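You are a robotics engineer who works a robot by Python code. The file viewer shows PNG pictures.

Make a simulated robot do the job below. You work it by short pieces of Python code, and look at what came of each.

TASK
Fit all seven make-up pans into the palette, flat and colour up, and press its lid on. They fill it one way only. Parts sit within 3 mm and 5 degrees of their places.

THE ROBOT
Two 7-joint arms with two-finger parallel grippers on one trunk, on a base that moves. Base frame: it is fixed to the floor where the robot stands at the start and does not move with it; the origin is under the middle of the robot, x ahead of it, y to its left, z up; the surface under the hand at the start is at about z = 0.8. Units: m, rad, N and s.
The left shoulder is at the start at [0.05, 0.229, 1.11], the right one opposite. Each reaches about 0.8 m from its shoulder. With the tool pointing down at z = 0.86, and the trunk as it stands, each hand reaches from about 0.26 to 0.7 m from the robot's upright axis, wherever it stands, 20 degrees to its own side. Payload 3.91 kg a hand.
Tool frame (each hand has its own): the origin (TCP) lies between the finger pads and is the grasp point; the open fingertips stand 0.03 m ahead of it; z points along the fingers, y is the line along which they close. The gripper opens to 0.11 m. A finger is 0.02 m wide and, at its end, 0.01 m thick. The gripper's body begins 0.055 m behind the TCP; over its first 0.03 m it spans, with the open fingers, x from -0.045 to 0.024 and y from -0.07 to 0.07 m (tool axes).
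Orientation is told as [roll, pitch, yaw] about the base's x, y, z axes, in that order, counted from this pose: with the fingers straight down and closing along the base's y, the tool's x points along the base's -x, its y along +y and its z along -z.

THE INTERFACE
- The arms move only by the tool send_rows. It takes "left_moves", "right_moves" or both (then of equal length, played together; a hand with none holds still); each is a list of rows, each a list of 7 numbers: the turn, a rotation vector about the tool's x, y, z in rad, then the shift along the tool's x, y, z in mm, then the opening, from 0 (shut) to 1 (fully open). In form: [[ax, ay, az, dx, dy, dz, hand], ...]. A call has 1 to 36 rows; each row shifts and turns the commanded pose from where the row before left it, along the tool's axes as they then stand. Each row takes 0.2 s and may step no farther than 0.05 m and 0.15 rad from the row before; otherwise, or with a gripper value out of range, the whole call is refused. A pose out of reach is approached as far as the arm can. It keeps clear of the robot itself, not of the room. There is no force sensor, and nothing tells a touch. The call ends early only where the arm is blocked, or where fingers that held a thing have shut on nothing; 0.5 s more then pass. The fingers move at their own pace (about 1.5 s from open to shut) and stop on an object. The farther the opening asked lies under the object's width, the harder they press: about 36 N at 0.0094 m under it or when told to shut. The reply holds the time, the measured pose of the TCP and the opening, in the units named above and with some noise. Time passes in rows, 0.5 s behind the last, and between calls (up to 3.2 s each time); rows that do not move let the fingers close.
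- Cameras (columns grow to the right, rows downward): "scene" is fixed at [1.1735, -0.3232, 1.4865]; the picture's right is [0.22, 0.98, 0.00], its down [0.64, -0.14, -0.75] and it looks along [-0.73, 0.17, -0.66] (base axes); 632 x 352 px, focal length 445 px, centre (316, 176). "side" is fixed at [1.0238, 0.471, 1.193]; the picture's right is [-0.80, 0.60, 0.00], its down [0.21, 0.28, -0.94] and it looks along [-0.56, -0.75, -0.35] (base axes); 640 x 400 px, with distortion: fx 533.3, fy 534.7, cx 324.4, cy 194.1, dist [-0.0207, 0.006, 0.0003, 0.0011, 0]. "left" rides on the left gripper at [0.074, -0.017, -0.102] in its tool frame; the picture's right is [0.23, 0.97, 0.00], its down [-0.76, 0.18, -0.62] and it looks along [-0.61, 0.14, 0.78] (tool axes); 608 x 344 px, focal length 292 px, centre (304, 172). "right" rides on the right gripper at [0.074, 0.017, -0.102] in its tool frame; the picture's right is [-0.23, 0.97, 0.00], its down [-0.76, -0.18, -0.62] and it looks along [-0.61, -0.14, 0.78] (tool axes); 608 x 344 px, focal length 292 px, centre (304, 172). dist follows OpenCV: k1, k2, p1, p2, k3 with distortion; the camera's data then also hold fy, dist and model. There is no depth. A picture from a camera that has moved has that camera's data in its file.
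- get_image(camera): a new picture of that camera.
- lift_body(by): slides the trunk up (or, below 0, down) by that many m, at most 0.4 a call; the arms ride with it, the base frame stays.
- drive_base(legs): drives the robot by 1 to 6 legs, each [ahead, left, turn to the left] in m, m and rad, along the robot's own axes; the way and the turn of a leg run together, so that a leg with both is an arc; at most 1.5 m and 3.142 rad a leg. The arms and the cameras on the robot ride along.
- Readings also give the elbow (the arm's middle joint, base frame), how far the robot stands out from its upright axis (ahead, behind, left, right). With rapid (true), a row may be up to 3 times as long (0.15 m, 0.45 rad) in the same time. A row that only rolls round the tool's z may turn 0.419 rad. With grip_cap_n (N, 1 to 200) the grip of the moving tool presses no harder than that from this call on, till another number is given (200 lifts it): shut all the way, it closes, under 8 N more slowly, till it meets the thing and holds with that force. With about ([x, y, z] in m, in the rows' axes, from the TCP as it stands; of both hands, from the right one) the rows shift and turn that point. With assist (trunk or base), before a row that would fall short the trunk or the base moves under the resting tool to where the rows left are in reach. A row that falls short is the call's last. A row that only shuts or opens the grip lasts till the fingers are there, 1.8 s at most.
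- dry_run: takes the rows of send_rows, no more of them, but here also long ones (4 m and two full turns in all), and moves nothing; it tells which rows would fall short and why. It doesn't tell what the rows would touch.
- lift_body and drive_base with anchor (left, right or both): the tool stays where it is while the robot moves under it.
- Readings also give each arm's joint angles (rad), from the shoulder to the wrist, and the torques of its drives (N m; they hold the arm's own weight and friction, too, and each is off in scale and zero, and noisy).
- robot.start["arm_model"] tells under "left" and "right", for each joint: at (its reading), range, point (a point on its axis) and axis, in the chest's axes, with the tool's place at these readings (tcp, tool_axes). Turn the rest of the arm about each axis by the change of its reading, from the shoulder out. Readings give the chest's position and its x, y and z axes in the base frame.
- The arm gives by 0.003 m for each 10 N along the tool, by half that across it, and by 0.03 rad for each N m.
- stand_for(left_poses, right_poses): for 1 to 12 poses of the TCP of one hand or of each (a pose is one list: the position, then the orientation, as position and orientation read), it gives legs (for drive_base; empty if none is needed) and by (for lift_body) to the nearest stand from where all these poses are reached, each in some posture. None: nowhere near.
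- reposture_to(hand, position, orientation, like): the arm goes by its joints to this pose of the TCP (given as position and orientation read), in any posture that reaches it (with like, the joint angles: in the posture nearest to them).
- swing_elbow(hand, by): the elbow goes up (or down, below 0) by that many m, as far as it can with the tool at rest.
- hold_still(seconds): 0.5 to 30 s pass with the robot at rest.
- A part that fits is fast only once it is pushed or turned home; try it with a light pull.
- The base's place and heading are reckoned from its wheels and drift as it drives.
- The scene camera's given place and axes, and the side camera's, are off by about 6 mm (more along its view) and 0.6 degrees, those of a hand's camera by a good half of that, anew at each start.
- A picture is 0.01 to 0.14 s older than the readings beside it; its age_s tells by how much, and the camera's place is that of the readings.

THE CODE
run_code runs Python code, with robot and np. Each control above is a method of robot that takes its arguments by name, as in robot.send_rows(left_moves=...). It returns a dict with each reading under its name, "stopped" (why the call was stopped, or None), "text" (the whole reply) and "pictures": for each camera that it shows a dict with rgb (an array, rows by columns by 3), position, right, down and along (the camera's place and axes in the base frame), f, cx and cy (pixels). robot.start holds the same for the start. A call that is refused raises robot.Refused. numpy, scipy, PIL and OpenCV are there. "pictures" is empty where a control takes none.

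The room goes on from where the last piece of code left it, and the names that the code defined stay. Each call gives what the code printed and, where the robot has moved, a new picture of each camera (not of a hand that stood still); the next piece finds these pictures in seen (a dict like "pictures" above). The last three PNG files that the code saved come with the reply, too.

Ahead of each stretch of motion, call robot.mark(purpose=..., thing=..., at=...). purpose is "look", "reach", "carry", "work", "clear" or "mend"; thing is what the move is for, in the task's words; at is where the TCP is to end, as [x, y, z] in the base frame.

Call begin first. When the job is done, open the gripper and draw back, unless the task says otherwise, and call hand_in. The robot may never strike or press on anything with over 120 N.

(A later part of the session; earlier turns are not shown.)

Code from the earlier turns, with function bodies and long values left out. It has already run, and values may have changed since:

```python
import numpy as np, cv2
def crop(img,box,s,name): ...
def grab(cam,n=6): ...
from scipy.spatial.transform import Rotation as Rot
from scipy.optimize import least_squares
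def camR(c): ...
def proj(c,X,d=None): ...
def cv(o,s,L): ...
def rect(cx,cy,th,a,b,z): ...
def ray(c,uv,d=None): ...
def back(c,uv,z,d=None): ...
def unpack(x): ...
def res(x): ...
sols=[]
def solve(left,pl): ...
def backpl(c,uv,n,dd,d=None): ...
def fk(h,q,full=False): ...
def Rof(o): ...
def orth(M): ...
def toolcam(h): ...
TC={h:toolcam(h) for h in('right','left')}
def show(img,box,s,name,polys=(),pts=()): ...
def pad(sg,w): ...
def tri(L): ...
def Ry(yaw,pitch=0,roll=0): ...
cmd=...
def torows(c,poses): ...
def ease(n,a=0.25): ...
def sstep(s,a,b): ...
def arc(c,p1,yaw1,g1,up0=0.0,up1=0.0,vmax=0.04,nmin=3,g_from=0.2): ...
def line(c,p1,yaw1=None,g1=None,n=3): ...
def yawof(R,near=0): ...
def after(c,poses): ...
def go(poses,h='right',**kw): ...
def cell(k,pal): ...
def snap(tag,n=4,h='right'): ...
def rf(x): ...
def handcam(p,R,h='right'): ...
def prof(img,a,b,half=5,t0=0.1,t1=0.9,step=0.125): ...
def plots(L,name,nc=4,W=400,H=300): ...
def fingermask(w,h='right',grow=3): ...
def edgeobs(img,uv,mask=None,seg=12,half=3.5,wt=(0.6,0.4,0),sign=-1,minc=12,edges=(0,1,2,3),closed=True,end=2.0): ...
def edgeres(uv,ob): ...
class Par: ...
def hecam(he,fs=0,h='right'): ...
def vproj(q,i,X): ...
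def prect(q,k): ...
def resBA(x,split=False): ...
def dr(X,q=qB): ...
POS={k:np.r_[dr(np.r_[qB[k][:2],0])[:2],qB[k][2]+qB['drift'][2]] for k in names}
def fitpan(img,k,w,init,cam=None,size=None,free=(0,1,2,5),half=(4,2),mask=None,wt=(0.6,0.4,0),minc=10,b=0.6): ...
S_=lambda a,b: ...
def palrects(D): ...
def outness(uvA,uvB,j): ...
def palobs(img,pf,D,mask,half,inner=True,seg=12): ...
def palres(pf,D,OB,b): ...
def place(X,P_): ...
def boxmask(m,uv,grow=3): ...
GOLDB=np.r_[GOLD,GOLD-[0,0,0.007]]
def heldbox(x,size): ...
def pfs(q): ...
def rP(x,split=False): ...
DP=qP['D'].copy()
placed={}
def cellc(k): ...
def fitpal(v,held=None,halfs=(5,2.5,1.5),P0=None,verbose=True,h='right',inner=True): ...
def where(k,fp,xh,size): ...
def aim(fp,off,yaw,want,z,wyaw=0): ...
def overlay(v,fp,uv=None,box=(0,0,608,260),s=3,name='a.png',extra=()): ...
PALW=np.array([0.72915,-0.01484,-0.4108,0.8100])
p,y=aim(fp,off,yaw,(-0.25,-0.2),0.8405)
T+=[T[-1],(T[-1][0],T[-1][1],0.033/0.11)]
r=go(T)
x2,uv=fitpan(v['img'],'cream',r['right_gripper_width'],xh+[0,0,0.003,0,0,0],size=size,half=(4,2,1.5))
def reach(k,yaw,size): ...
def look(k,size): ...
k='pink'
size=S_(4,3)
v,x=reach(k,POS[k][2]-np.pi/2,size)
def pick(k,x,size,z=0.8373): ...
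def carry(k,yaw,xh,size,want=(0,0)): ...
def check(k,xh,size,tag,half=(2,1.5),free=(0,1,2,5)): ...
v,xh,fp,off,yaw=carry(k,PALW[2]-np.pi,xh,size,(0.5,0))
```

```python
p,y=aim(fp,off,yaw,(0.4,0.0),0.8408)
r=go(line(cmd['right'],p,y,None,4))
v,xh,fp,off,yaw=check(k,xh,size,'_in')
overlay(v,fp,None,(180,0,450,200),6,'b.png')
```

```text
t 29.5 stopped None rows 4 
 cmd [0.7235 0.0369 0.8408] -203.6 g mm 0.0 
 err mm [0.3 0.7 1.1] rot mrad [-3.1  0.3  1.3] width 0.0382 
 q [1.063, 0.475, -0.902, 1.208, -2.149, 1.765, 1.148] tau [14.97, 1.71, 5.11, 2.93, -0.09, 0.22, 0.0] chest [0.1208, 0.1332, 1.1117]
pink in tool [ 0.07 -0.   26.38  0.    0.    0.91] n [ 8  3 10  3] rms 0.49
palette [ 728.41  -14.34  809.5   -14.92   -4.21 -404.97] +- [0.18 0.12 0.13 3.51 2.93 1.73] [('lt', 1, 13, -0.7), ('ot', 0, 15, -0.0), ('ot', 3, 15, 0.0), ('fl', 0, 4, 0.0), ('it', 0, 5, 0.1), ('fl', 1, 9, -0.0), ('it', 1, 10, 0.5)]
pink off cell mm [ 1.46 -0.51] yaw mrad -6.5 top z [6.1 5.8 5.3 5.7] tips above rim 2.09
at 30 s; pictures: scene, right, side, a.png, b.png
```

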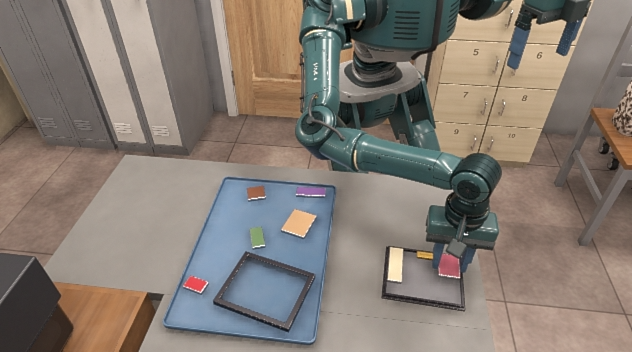

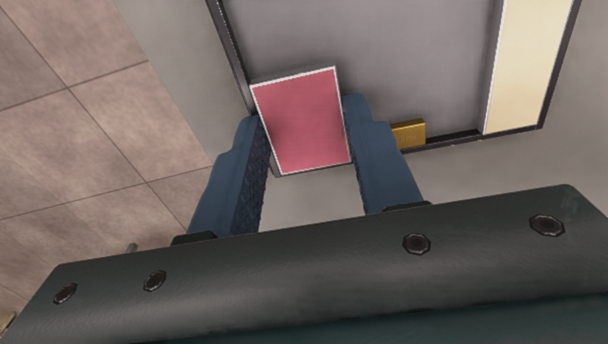

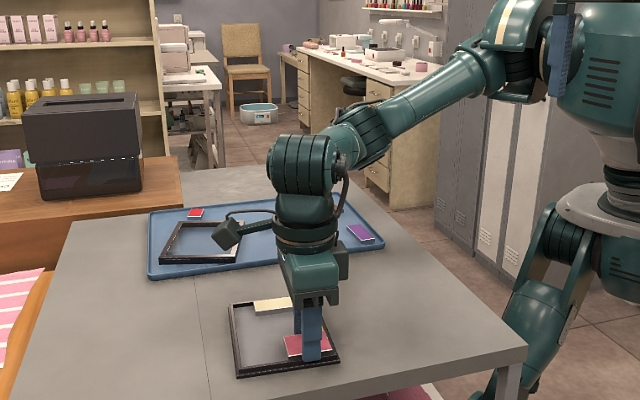

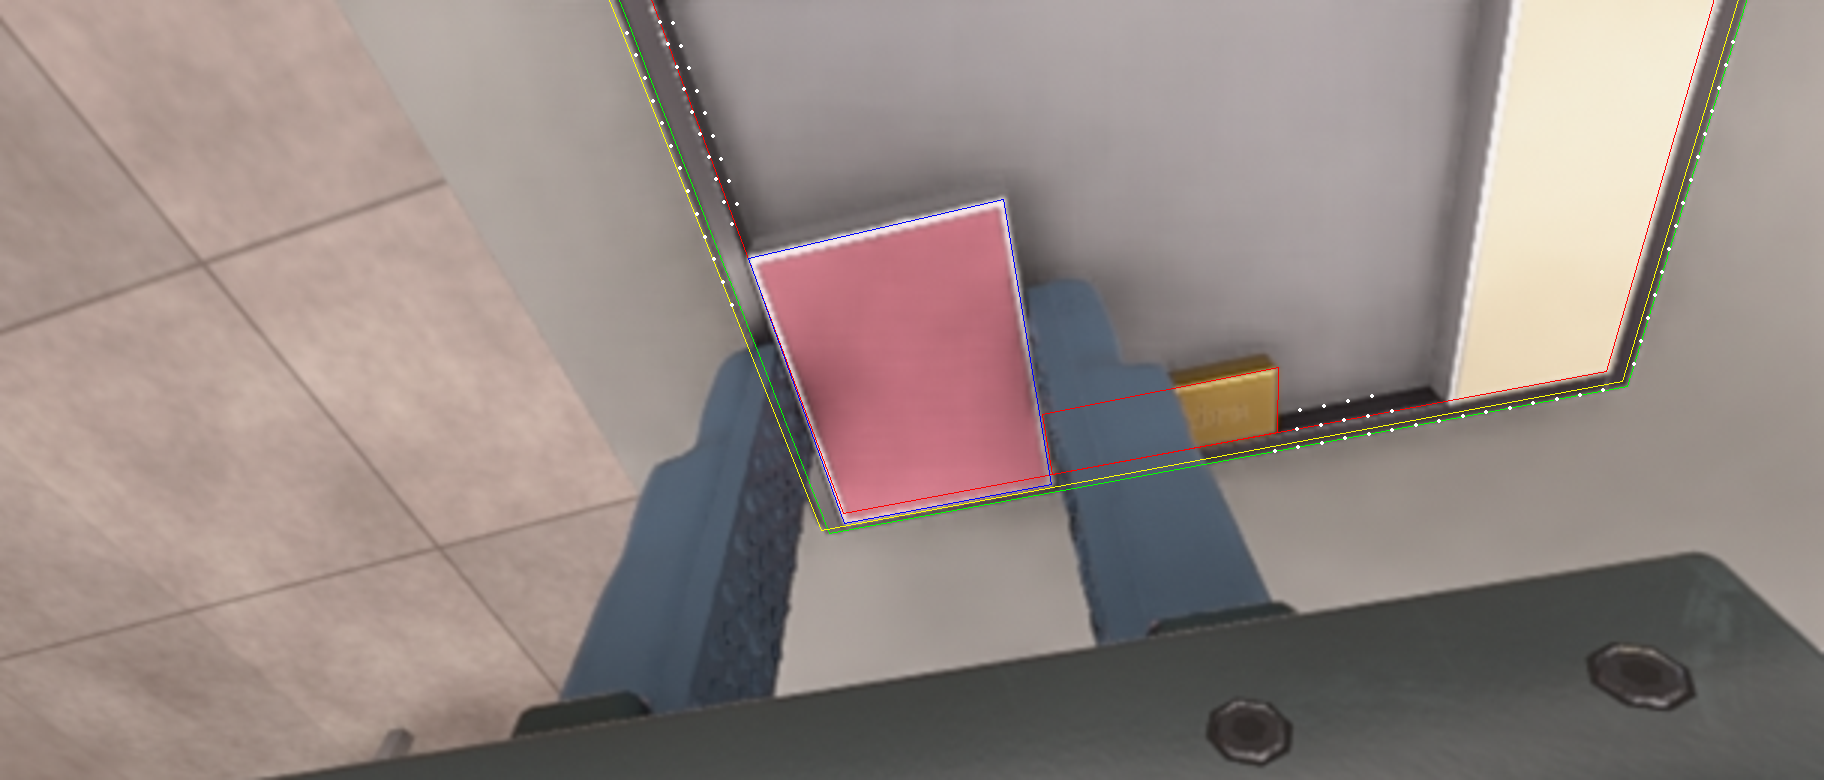

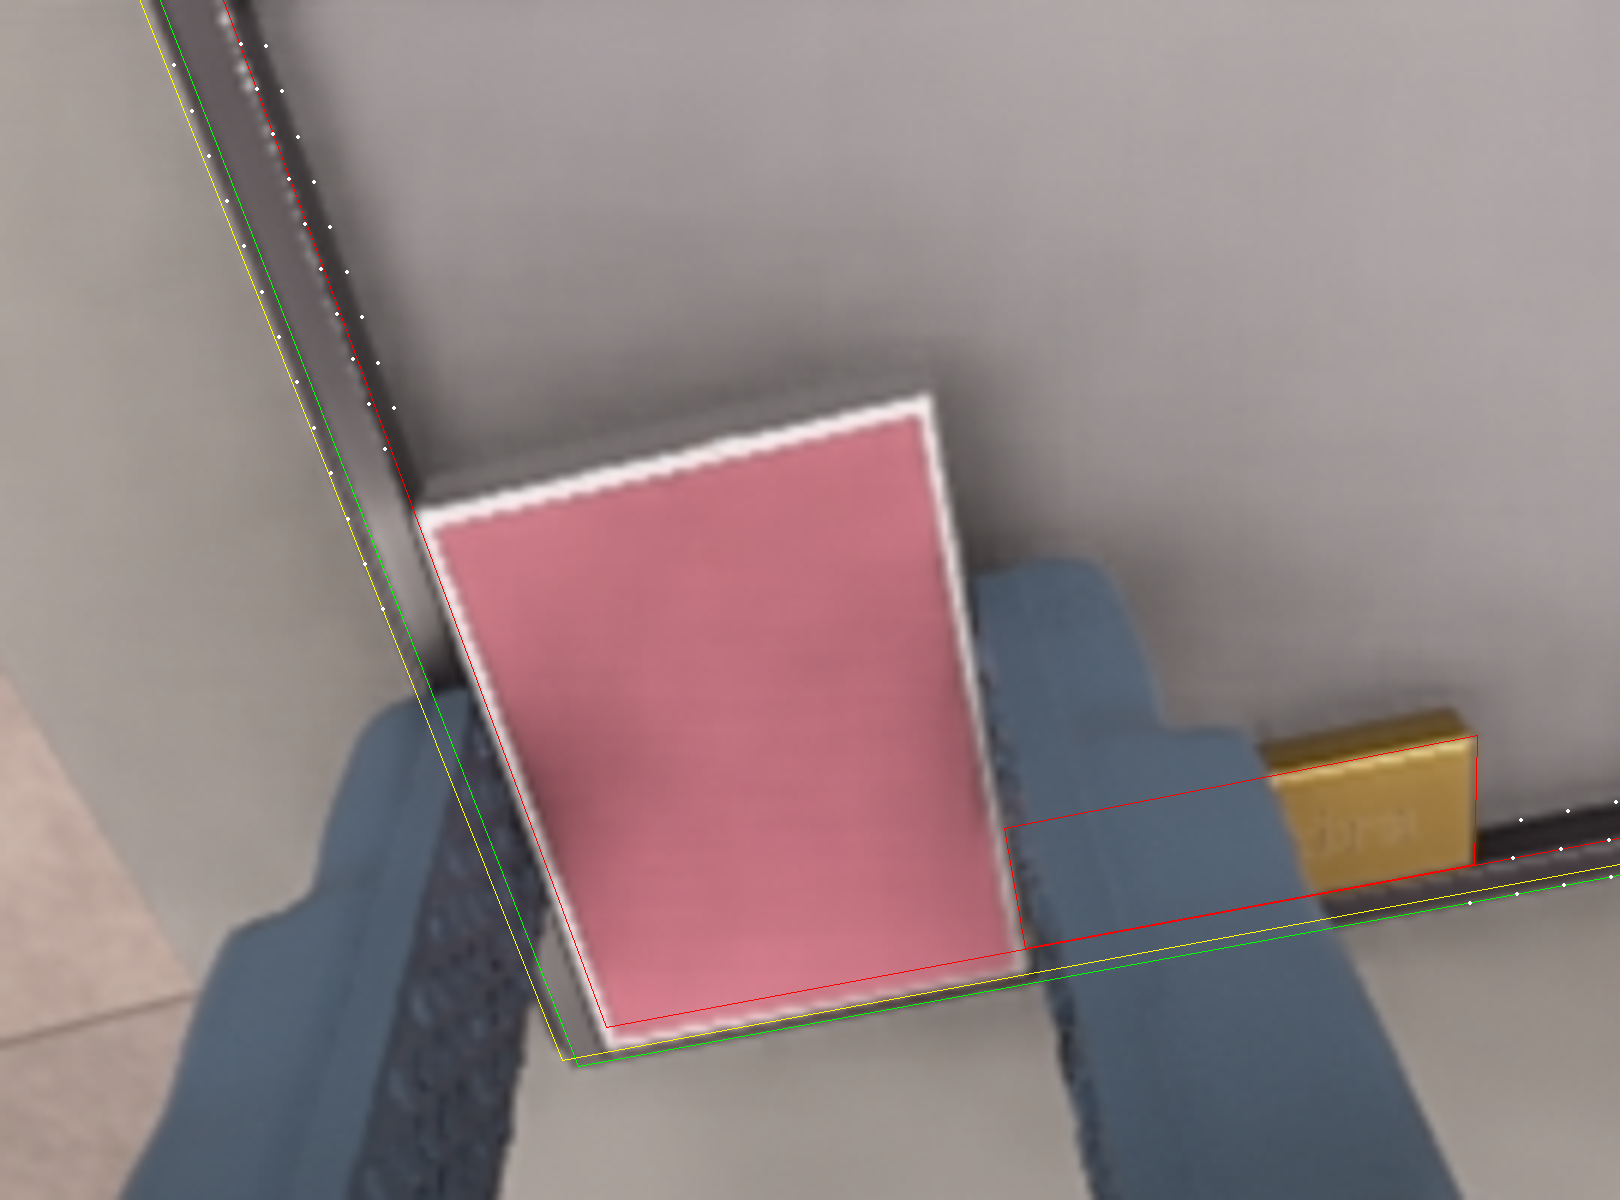

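```python
rob=lambda e,c=1.5:np.sign(e)*np.sqrt(2*c*c*(np.sqrt(1+(e/c)**2)-1))
def fitpal(v,held=None,halfs=(5,2.5,1.5),P0=None,verbose=True,h='right',inner=True):
    p=v['cmd']['p'];R=Rof(v['read'][h+'_orientation']);P0=PALW if P0 is None else P0
    x=np.r_[P0[0],P0[1],P0[3],0,0,P0[2]]
    def Rp(x): return Rot.from_rotvec([x[3],x[4],0]).as_matrix()@Rot.from_rotvec([0,0,x[5]]).as_matrix()
    pf=lambda x:(lambda X:proj(TC[h],(X@Rp(x).T+x[:3]-p)@R))
    for half in halfs:
        F=pf(x);m=boxmask(fingermask(v['read'][h+'_gripper_width'],h),F(GOLDB),2)
        if held is not None: m=boxmask(m,proj(TC[h],held))
        m2=m
        for k in placed:
            i,j,a,b=sols[0][k];X=rect(*cellc(k),0,a*.013+.003,b*.013+.003,0.002);m2=boxmask(m2,F(np.r_[X,X-[0,0,0.008]]),1)
        OB=[o for o in palobs(v['img'],F,DP,m,half,seg=8) if o[0] in('lt','lb')]+[o for o in palobs(v['img'],F,DP,m,min(half,3),seg=8) if o[0]=='ot']+[o for o in palobs(v['img'],F,DP,m2,half,seg=8) if o[0] in('fl','it') and inner]
        rr=lambda x:np.concatenate([rob(e/0.25)*min(1,np.sqrt(6/len(e))) for e in palres(pf(x),DP,OB,0.1)]+[x[3:5]/0.0012,[(x[2]-P0[3])/0.0004]])
        S=least_squares(rr,x,x_scale=0.001);x=S.x
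    if verbose: print('palette',(x*1000).round(2),'+-',(np.sqrt(np.diag(np.linalg.pinv(S.jac.T@S.jac)))*1000).round(2),[(o[0],o[1][0][0],len(e),round(float(np.median(e)),1)) for o,e in zip(OB,palres(pf(x),DP,OB,0.1))])
    return dict(x=x,F=pf(x),OB=OB,tool2pal=lambda X:(X@R.T+p-x[:3])@Rp(x),R=Rp(x),mask=m)
np.set_printoptions(suppress=True)
fp=fitpal(v,heldbox(xh,size));off,yaw,tip=where(k,fp,xh,size)
```

```text
palette [ 728.85  -14.76  809.89   -1.27    0.06 -409.89] +- [0.13 0.06 0.1  1.16 1.15 1.91] [('lt', 1, 13, -1.0), ('ot', 0, 15, -0.0), ('ot', 3, 15, -0.0), ('fl', 0, 4, -0.1), ('it', 0, 5, 0.1), ('fl', 1, 8, -0.0), ('it', 1, 9, 0.6)]
pink off cell mm [ 0.62 -0.36] yaw mrad -1.6 top z [4.5 4.6 4.6 4.6] tips above rim 0.97
at 30 s; pictures: none, as the robot has not moved
```

```python
def release(k,fp,off,yaw,want,z,xh,size,wyaw=0):
    p,y=aim(fp,off,yaw,want,z,wyaw)
    T=line(cmd['right'],p,y,None,2);T+=[T[-1],(T[-1][0],T[-1][1],(size[1]+0.0085)/0.11)]
    go(T)
    v,x2,fp,off,yaw=check(k,np.r_[xh[:2],z-PALW[3]-0.002,xh[3:]],size,'_rel',half=(3,1.5))
    placed[k]=(off,yaw)
    overlay(v,fp,None,(170,0,470,200),5,'b.png')
    return v,x2,fp
v,x2,fp=release(k,fp,off,yaw,(-0.2,0.0),0.8405,xh,size)
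show(v['side'],(215,270,355,385),8,'c.png')
```

```text
t 30.6 stopped None rows 4 
 cmd [0.7229 0.0375 0.8405] -203.51 g mm 45.8 
 err mm [-1.  -0.9  0.7] rot mrad [ 0.5 -1.3 -0.3] width 0.0461 
 q [1.058, 0.478, -0.901, 1.22, -2.149, 1.765, 1.155] tau [14.12, 0.16, 4.49, 2.5, 0.14, -0.02, 0.0] chest [0.1205, 0.1331, 1.1117]
pink in tool [ 1.1  -0.82 28.73  0.    0.    4.69] n [ 8 11 10 11] rms 0.66
palette [ 730.    -13.8   809.54   -1.22    0.06 -408.1 ] +- [0.09 0.06 0.09 1.13 1.13 1.36] [('lt', 1, 14, -1.0), ('ot', 0, 24, -0.0), ('ot', 3, 15, -0.0), ('fl', 0, 4, -0.0), ('it', 0, 5, 0.1), ('fl', 1, 9, 0.0), ('it', 1, 10, 0.5)]
pink off cell mm [ 0.24 -0.36] yaw mrad -7.2 top z [2.3 2.2 2.3 2.3] tips above rim 1.02
at 31 s; pictures: scene, right, side, a.png, b.png, c.png
```

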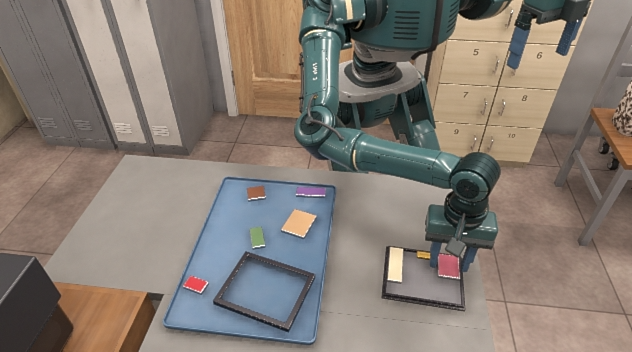

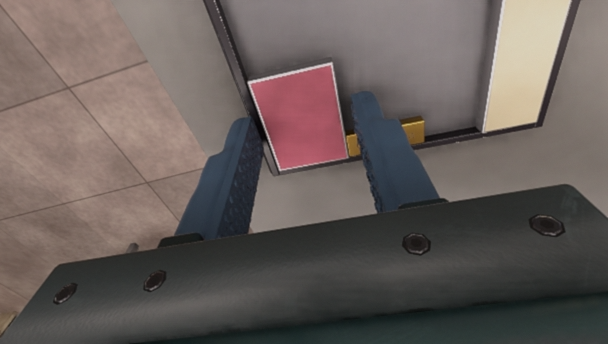

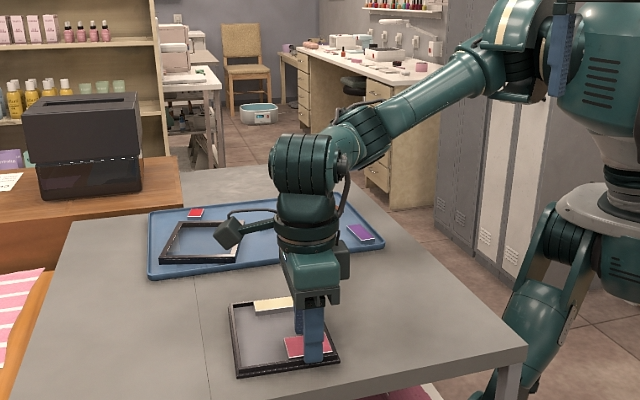

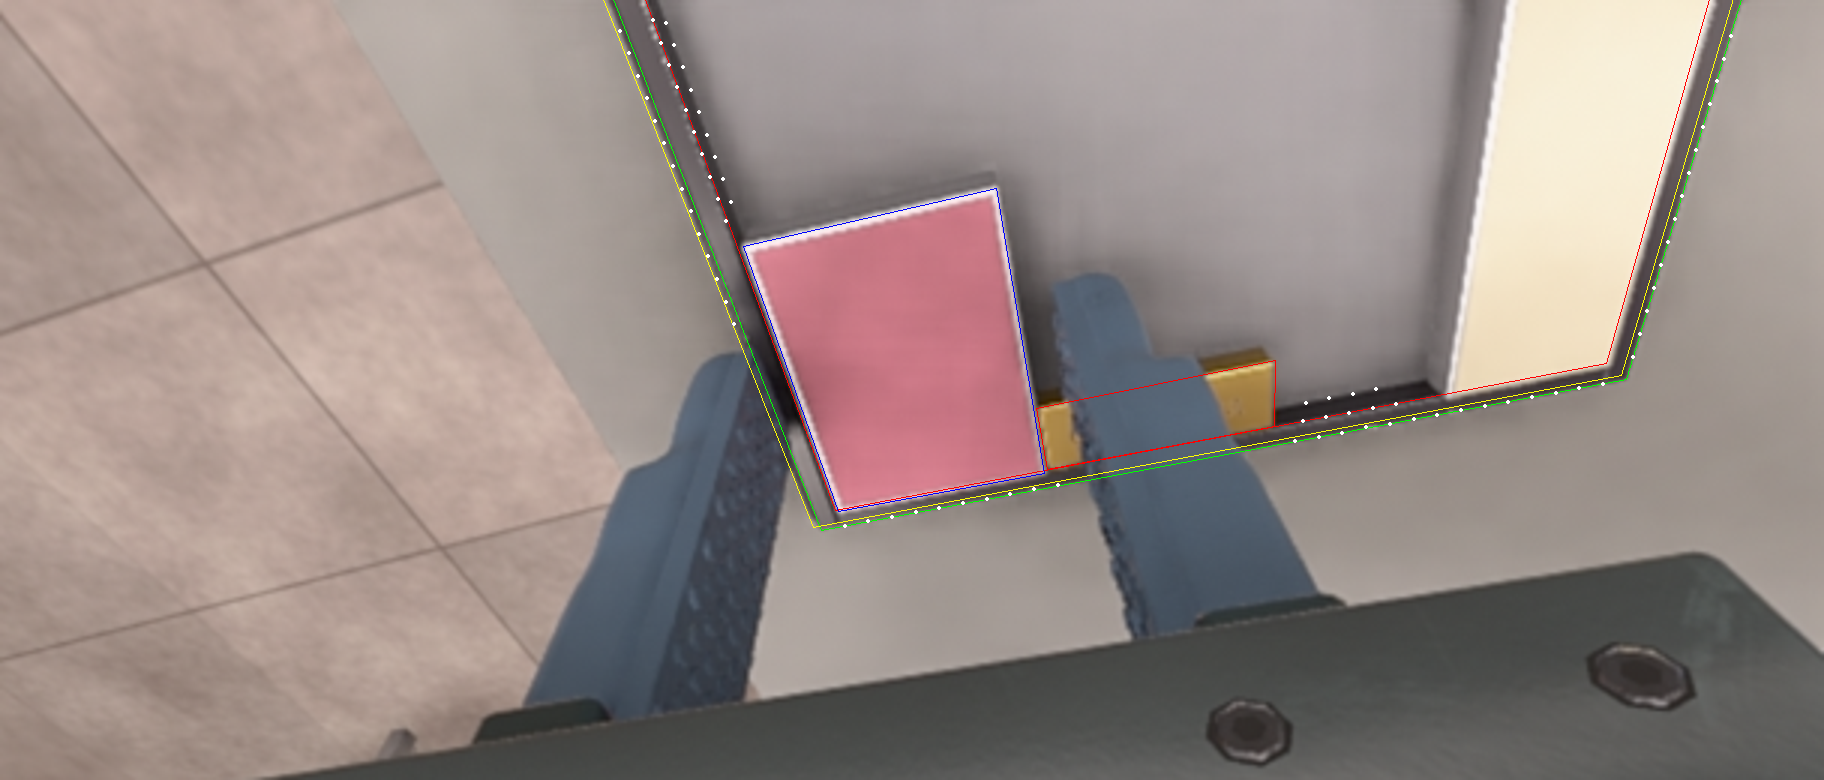

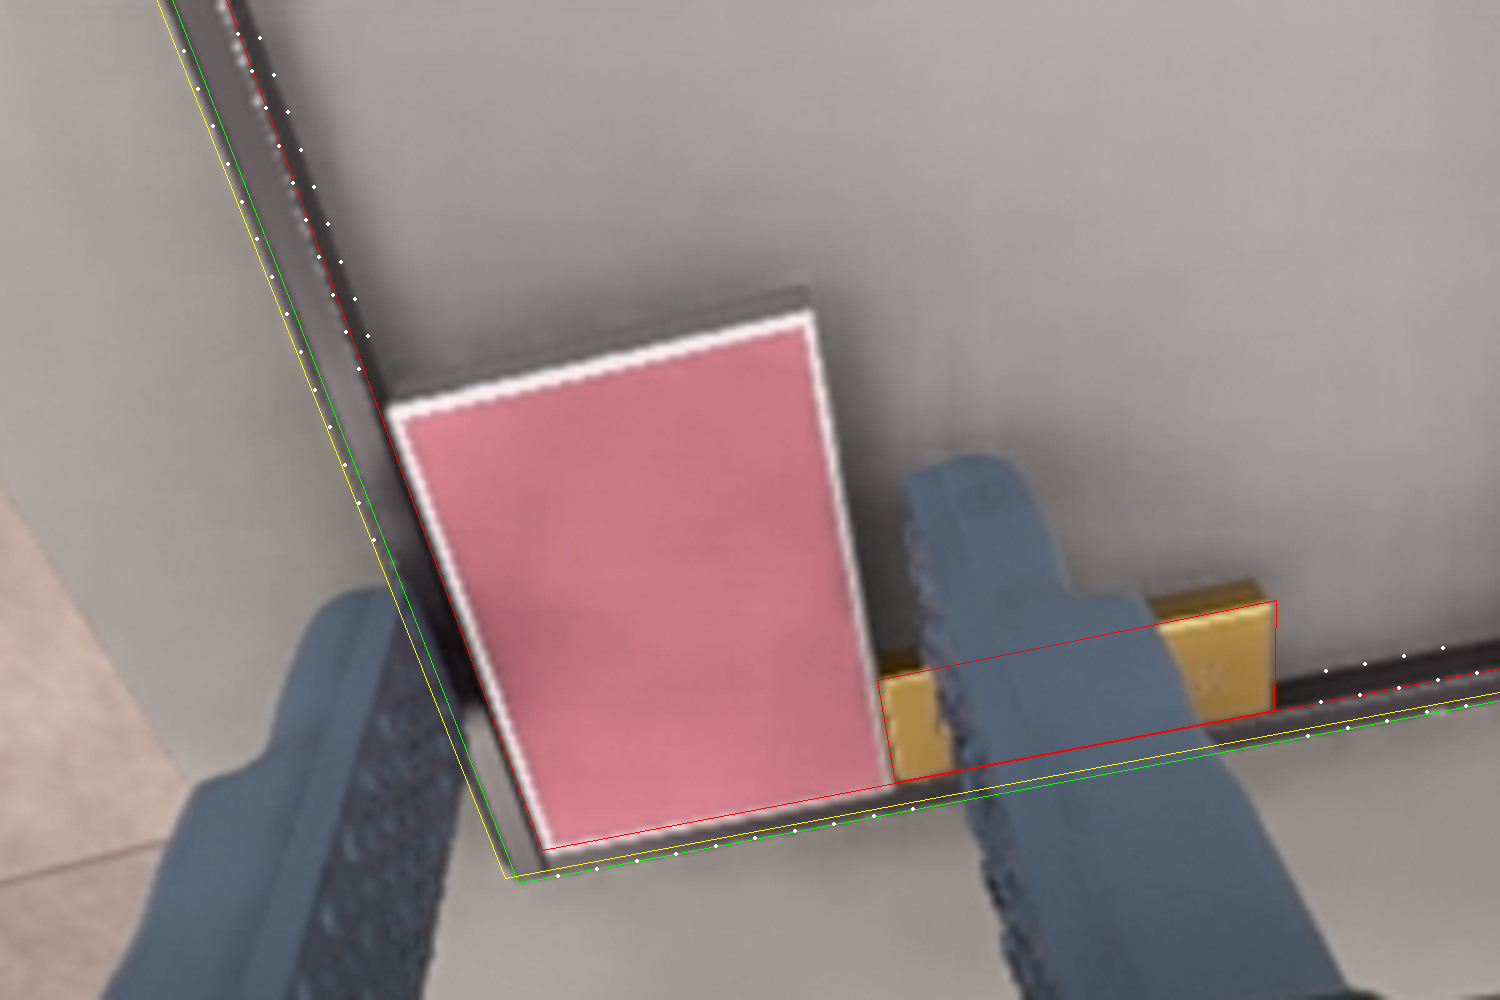

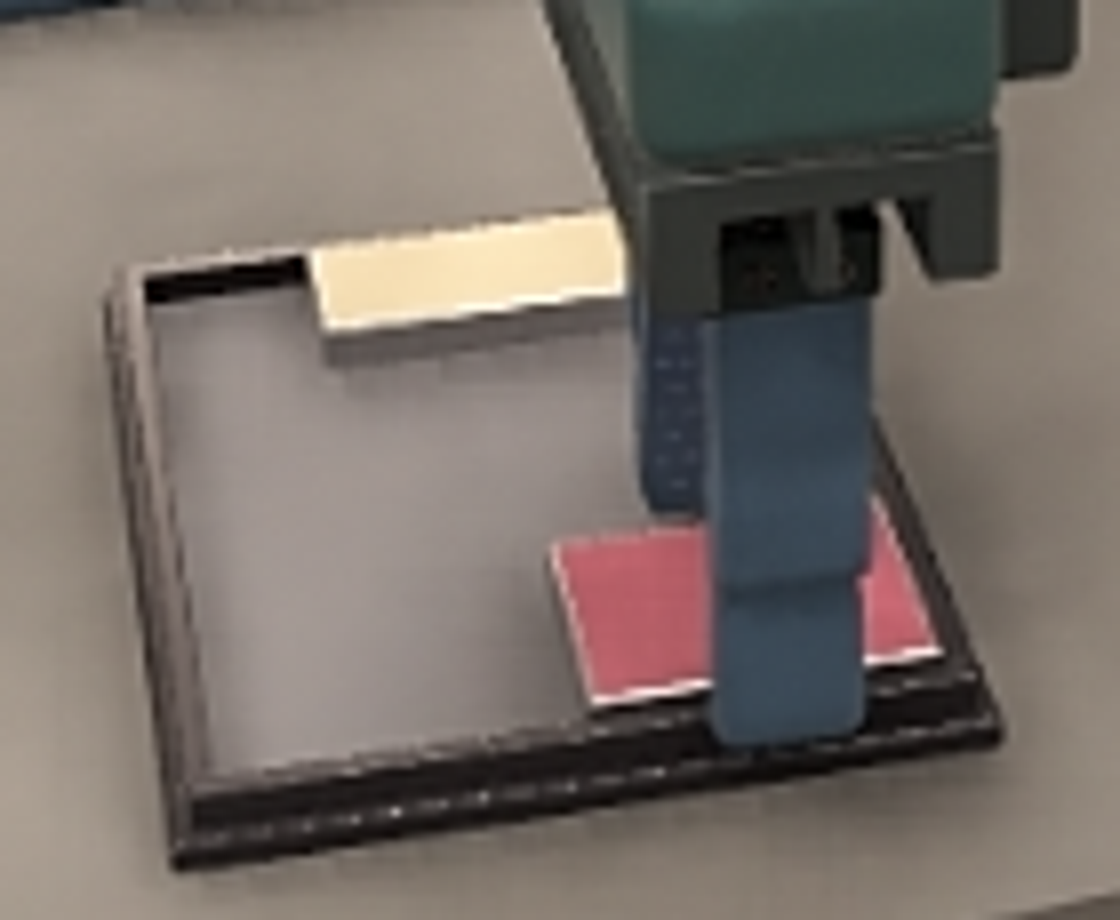

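```python
k='green';size=S_(4,2)
v,x=reach(k,POS[k][2]-np.pi,size)
```

```text
t 34.6 stopped None rows 18 
 cmd [ 0.5712 -0.3011  0.851 ] -180.0 g mm 36.4 
 err mm [-1.3 -2.1 -1.1] rot mrad [-4.   1.   2.7] width 0.0369 
 q [0.606, 1.635, -0.876, 1.749, -1.569, 1.297, 0.347] tau [5.84, 9.53, 6.45, -0.66, -0.09, -0.03, 0.0] chest [0.1202, 0.1329, 1.1099]
green in tool [ 0.34 -0.93 38.51  0.    0.   -2.22] n [ 5 11  6 11] rms 0.44
at 35 s; pictures: scene, right, side, a.png
```

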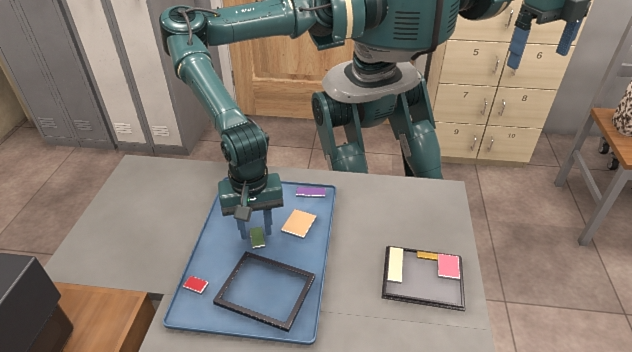

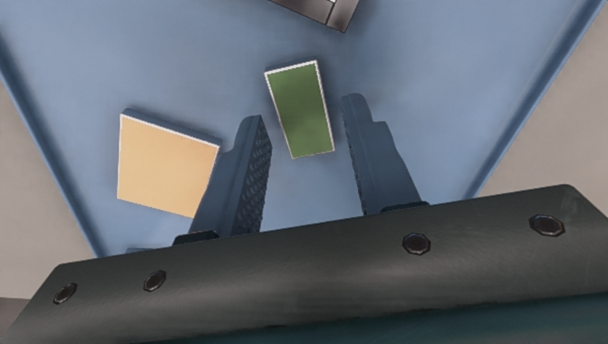

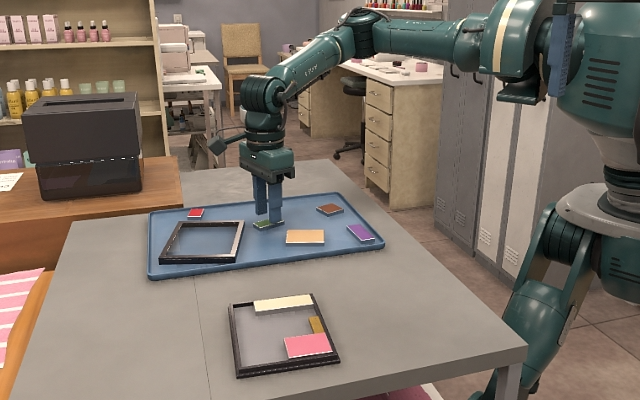

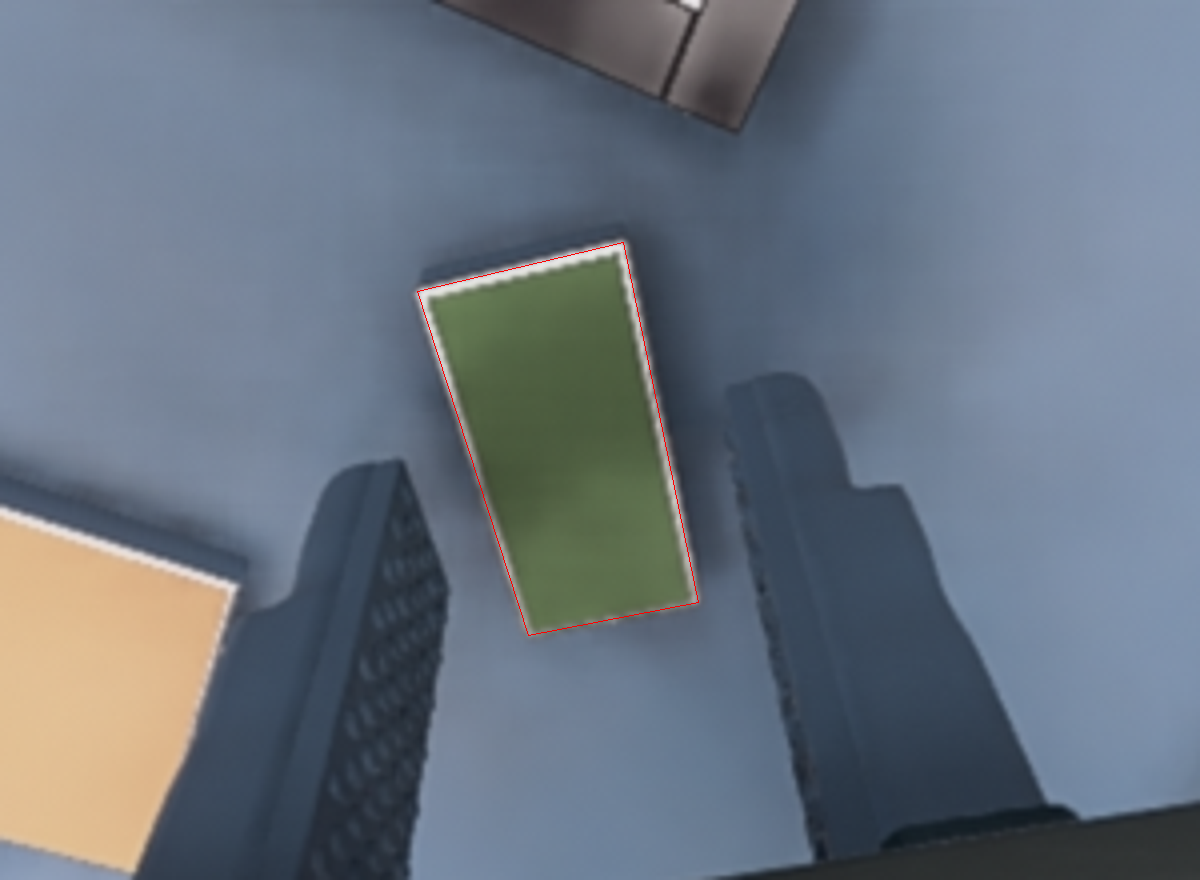

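```python
xh=pick(k,x,size,0.8376)
v,xh,fp,off,yaw=carry(k,PALW[2]-np.pi,xh,size,(0.3,-0.3))
```

```text
t 36.6 stopped None rows 5 
 cmd [ 0.5716 -0.3002  0.8376] -179.88 g mm 0.0 
 err mm [-0.9 -0.9  0.3] rot mrad [-4.   3.   0.5] width 0.025 
 q [0.59, 1.616, -0.888, 1.738, -1.585, 1.272, 0.353] tau [6.67, 10.5, 6.72, -0.04, 0.01, 0.14, 0.0] chest [0.1202, 0.1329, 1.1099]
green in tool [-0.11  0.06 25.    0.    0.   -2.19] n [1 2 7 3] rms 0.23
t 39.9 stopped None rows 15 
 cmd [ 0.6952 -0.0287  0.85  ] -203.54 g mm 0.0 
 err mm [ 0.8 -0.7 -0.7] rot mrad [-0.9  0.4  1.2] width 0.0249 
 q [1.012, 0.714, -0.916, 1.442, -2.023, 1.759, 1.173] tau [13.72, 2.41, 5.88, 2.27, -0.14, 0.04, -0.03] chest [0.1207, 0.1343, 1.112]
green in tool [-0.21 -0.02 25.17  0.    0.   -2.02] n [4 2 7 3] rms 0.38
palette [ 729.01  -14.26  810.97    0.08   -0.45 -410.34] +- [0.12 0.07 0.09 1.17 1.13 1.5 ] [('lt', 3, 17, -0.0), ('ot', 0, 5, 0.0), ('ot', 1, 28, 0.1), ('fl', 1, 14, -0.1), ('it', 1, 14, 0.0)]
green off cell mm [ 0.55 -0.71] yaw mrad 2.8 top z [13.9 13.9 13.9 13.9] tips above rim 9.05
at 40 s; pictures: scene, right, side, c.png, a.png
```

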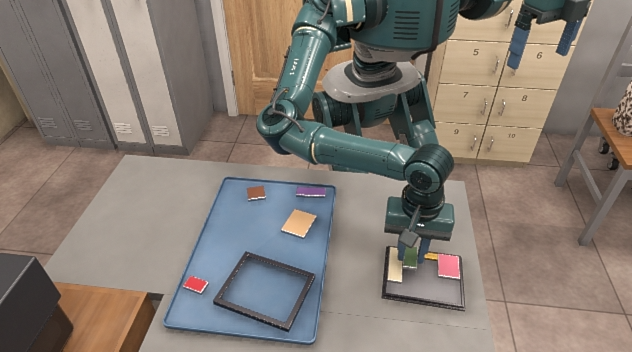

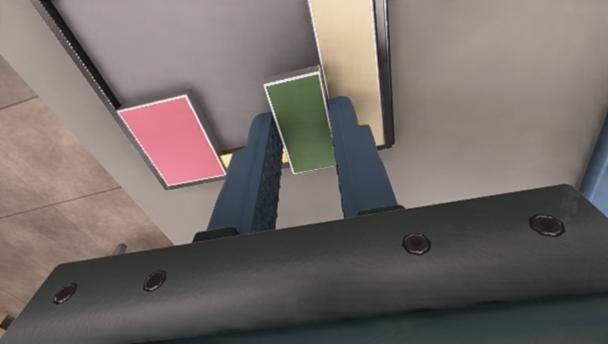

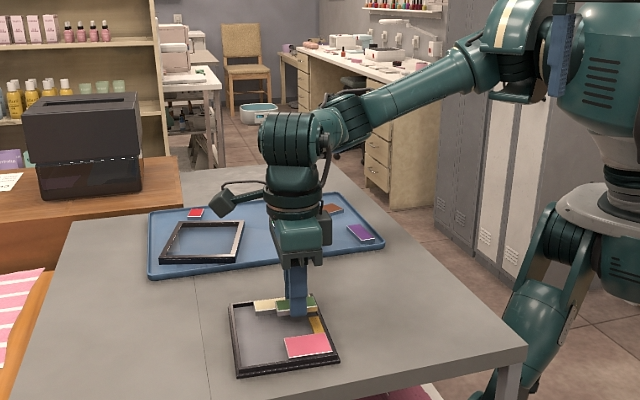

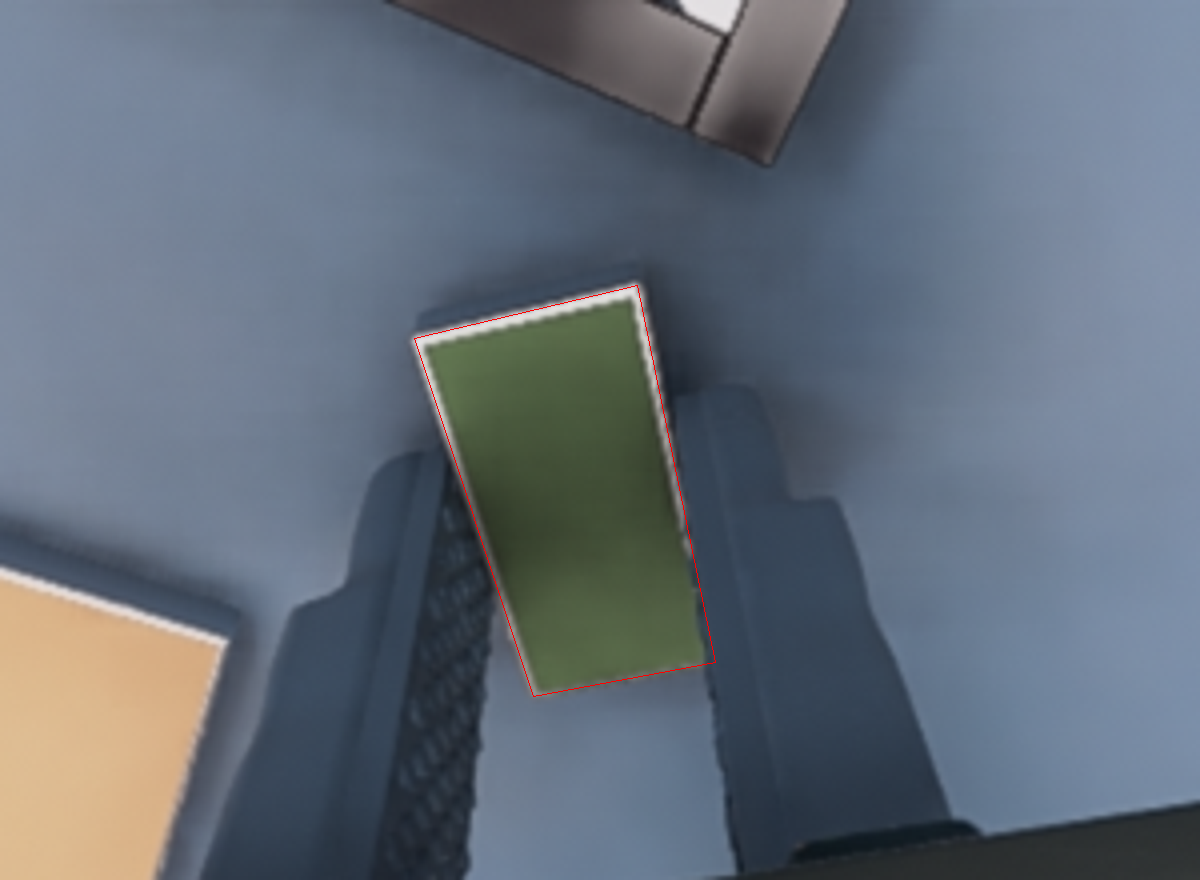

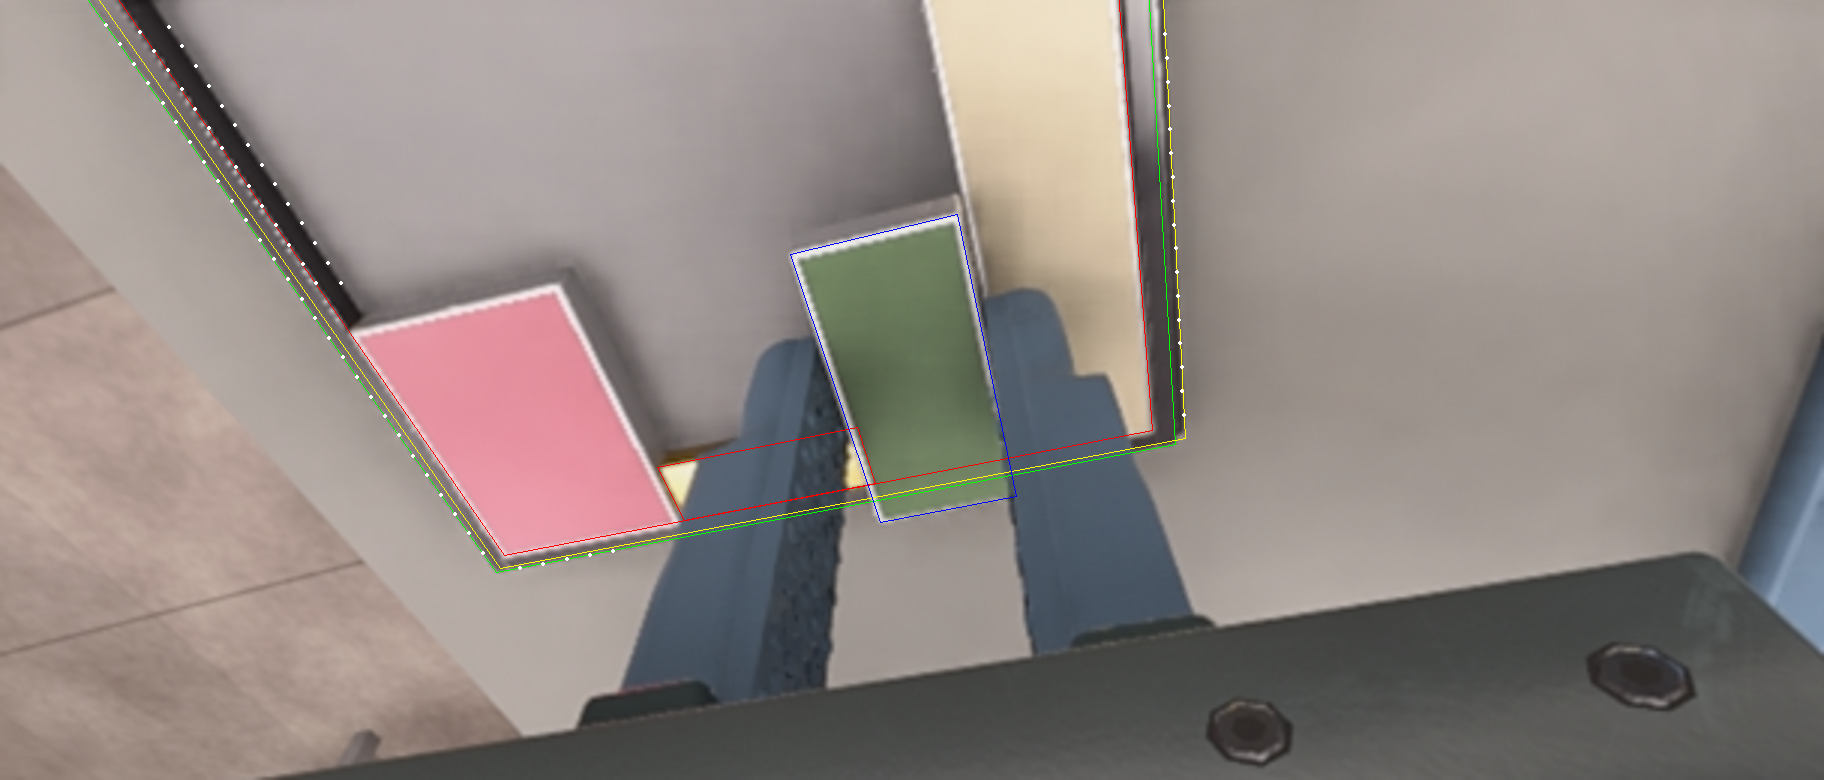

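```python
p,y=aim(fp,off,yaw,(0.55,-0.35),0.8433)
r=go(line(cmd['right'],p,y,None,3))
v,xh,fp,off,yaw=check(k,xh,size,'_in')
def fitplaced(v,fp,k,held=None,z=None,b=0.6):
    i,j,a,bb=sols[0][k];s=S_(a,bb);x=np.r_[cellc(k)+placed[k][0],placed[k][1],0.002]
    m=fingermask(v['read']['right_gripper_width'])
    if held is not None: m=boxmask(m,proj(TC['right'],held))
    P_=lambda x:fp['F'](rect(x[0],x[1],x[2],*s,x[3]))
    for hf in(2.5,1.5):
        ob=edgeobs(v['img'],P_(x),m,half=hf,wt=(.7,.3,0),minc=5,seg=8);x0=np.r_[cellc(k)+placed[k][0],placed[k][1],0.002]
        S=least_squares(lambda x:np.r_[rob((edgeres(P_(x),ob)-b)/0.25),(x-x0)/[.002,.002,.03,0.00005 if z is None else 0.005]],x,x_scale=0.001);x=S.x
    e=edgeres(P_(x),ob);J=np.array([o[0] for o in ob])
    print(' ',k,'off',((x[:2]-cellc(k))*1000).round(2),'yaw',round(x[2]*1000,1),'z',round(x[3]*1000,2),[(j,int((J==j).sum()),round(float(np.median(e[J==j])),2)) for j in range(4) if (J==j).any()])
    return x
for kk in placed: fitplaced(v,fp,kk,heldbox(xh,size))
```

```text
t 40.8 stopped None rows 3 
 cmd [ 0.6954 -0.0283  0.8433] -203.7 g mm 0.0 
 err mm [-0.3 -0.1  1.3] rot mrad [-2.7  1.2  4. ] width 0.0249 
 q [1.004, 0.712, -0.922, 1.436, -2.028, 1.747, 1.169] tau [13.63, 2.17, 5.74, 2.24, -0.08, 0.07, 0.02] chest [0.1207, 0.1343, 1.112]
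green in tool [-0.18  0.02 25.13  0.    0.   -4.22] n [4 2 7 3] rms 0.38
palette [ 729.29  -14.01  810.24   -0.13   -0.26 -411.84] +- [0.12 0.07 0.08 1.17 1.12 1.46] [('lt', 3, 18, 0.0), ('ot', 0, 5, -0.0), ('ot', 1, 28, 0.0), ('fl', 1, 15, -0.1), ('it', 1, 15, 0.0)]
green off cell mm [ 0.47 -0.82] yaw mrad 6.5 top z [7.9 8.  8.  7.9] tips above rim 3.07
  cream off [ 0.04 -0.29] yaw 6.0 z 2.02 [(1, 6, 0.77), (3, 16, 0.64)]
  pink off [-0.01 -0.65] yaw -2.5 z 2.01 [(0, 5, 0.71), (1, 11, 0.6), (2, 9, 0.6), (3, 9, 0.59)]
at 41 s; pictures: scene, right, side, a.png
```

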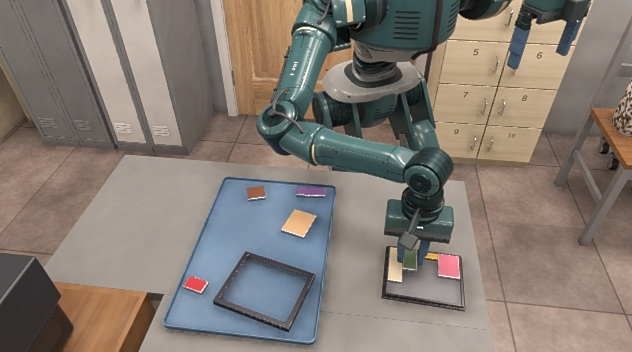

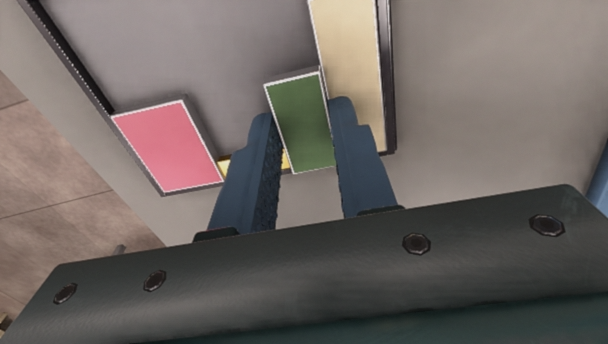

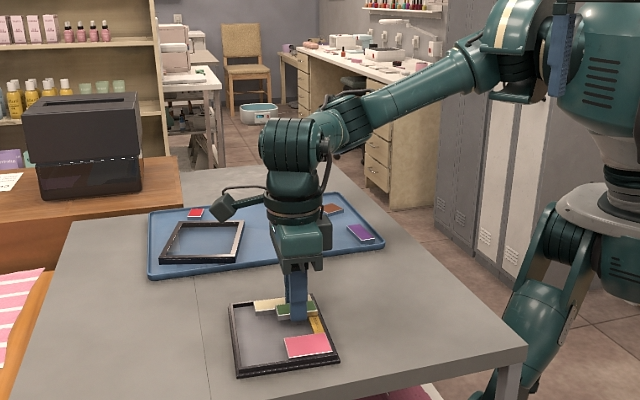

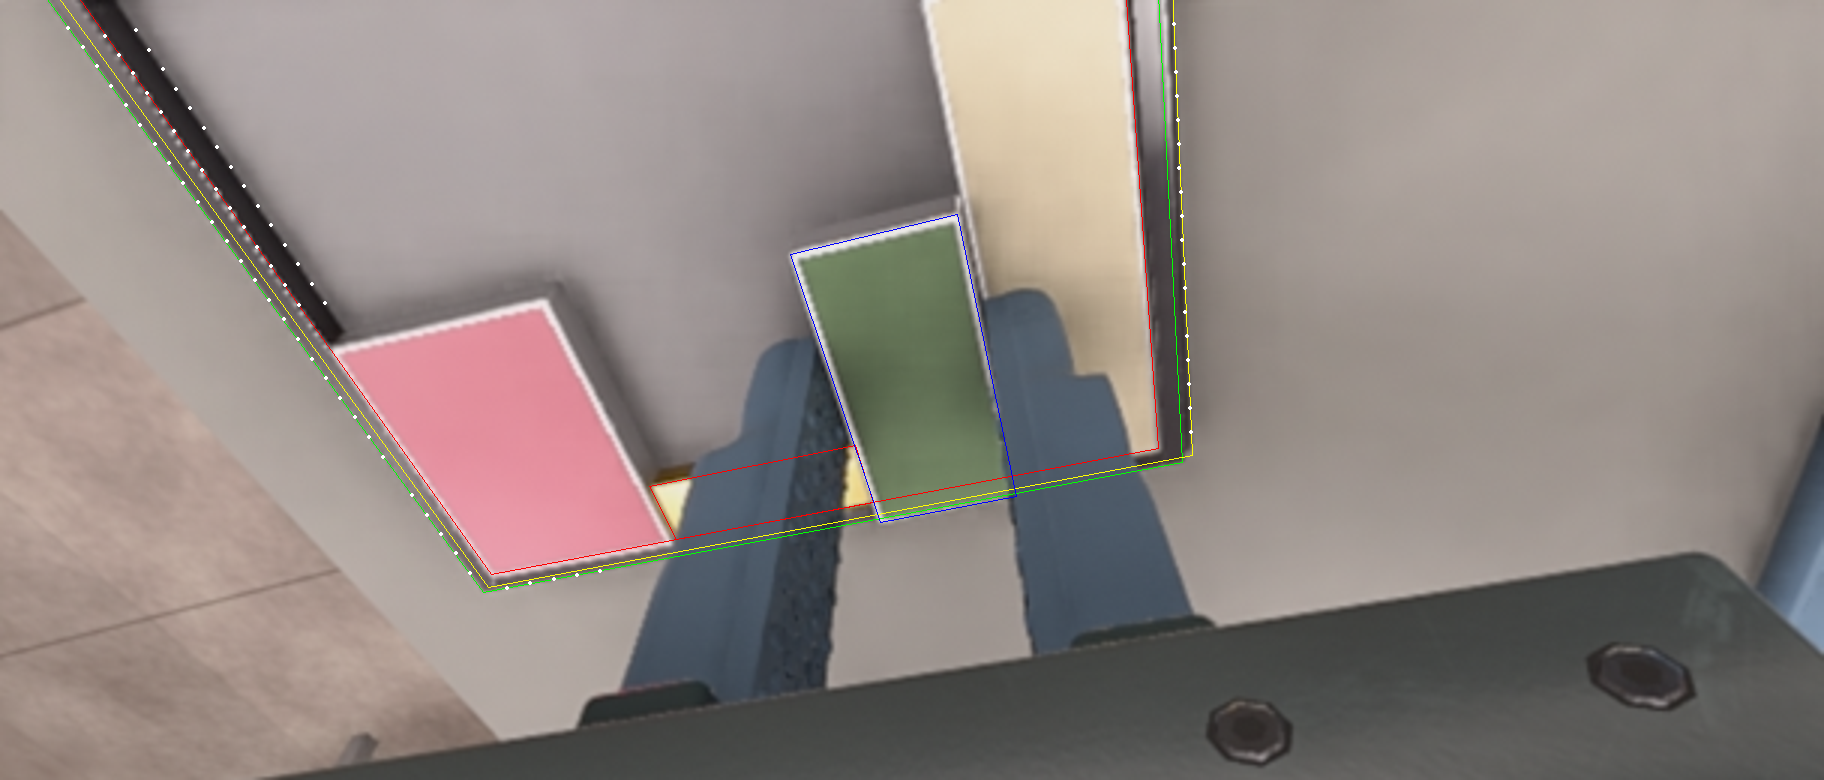

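```python
v,x2,fp=release(k,fp,off,yaw,off*1000,0.8423,xh,size,wyaw=yaw)
for kk in placed: fitplaced(v,fp,kk)
show(v['side'],(215,270,355,385),8,'c.png')
```

```text
t 41.9 stopped None rows 4 
 cmd [ 0.6954 -0.0283  0.8423] -203.7 g mm 32.9 
 err mm [-0.4  1.3 -0.1] rot mrad [-3.1  0.3  4. ] width 0.0326 
 q [1.004, 0.71, -0.922, 1.435, -2.03, 1.745, 1.169] tau [12.04, 2.9, 4.68, 1.34, -0.21, 0.37, 0.01] chest [0.1204, 0.1345, 1.112]
green in tool [ 0.3   0.19 30.18  0.    0.   -5.32] n [ 5 11  6 11] rms 0.56
palette [ 729.11  -15.08  809.26   -0.39   -0.23 -412.74] +- [0.1  0.06 0.07 1.08 1.13 1.25] [('lt', 3, 16, -0.0), ('ot', 0, 11, -0.0), ('ot', 1, 29, -0.0), ('fl', 1, 15, -0.1), ('it', 1, 15, -0.0)]
green off cell mm [0.73 0.02] yaw mrad 8.5 top z [2.8 2.9 2.9 2.8] tips above rim 3.05
  cream off [ 0.04 -0.5 ] yaw 1.7 z 2.01 [(1, 11, 0.68), (3, 13, 0.65)]
  pink off [-0.02 -0.65] yaw -3.3 z 2.01 [(0, 4, 0.74), (1, 11, 0.61), (2, 9, 0.61), (3, 8, 0.62)]
  green off [0.38 0.11] yaw 8.6 z 2.05 [(0, 5, 0.98), (1, 11, 0.72), (2, 6, 0.81), (3, 11, 0.7)]
at 42 s; pictures: scene, right, side, a.png, b.png, c.png
```

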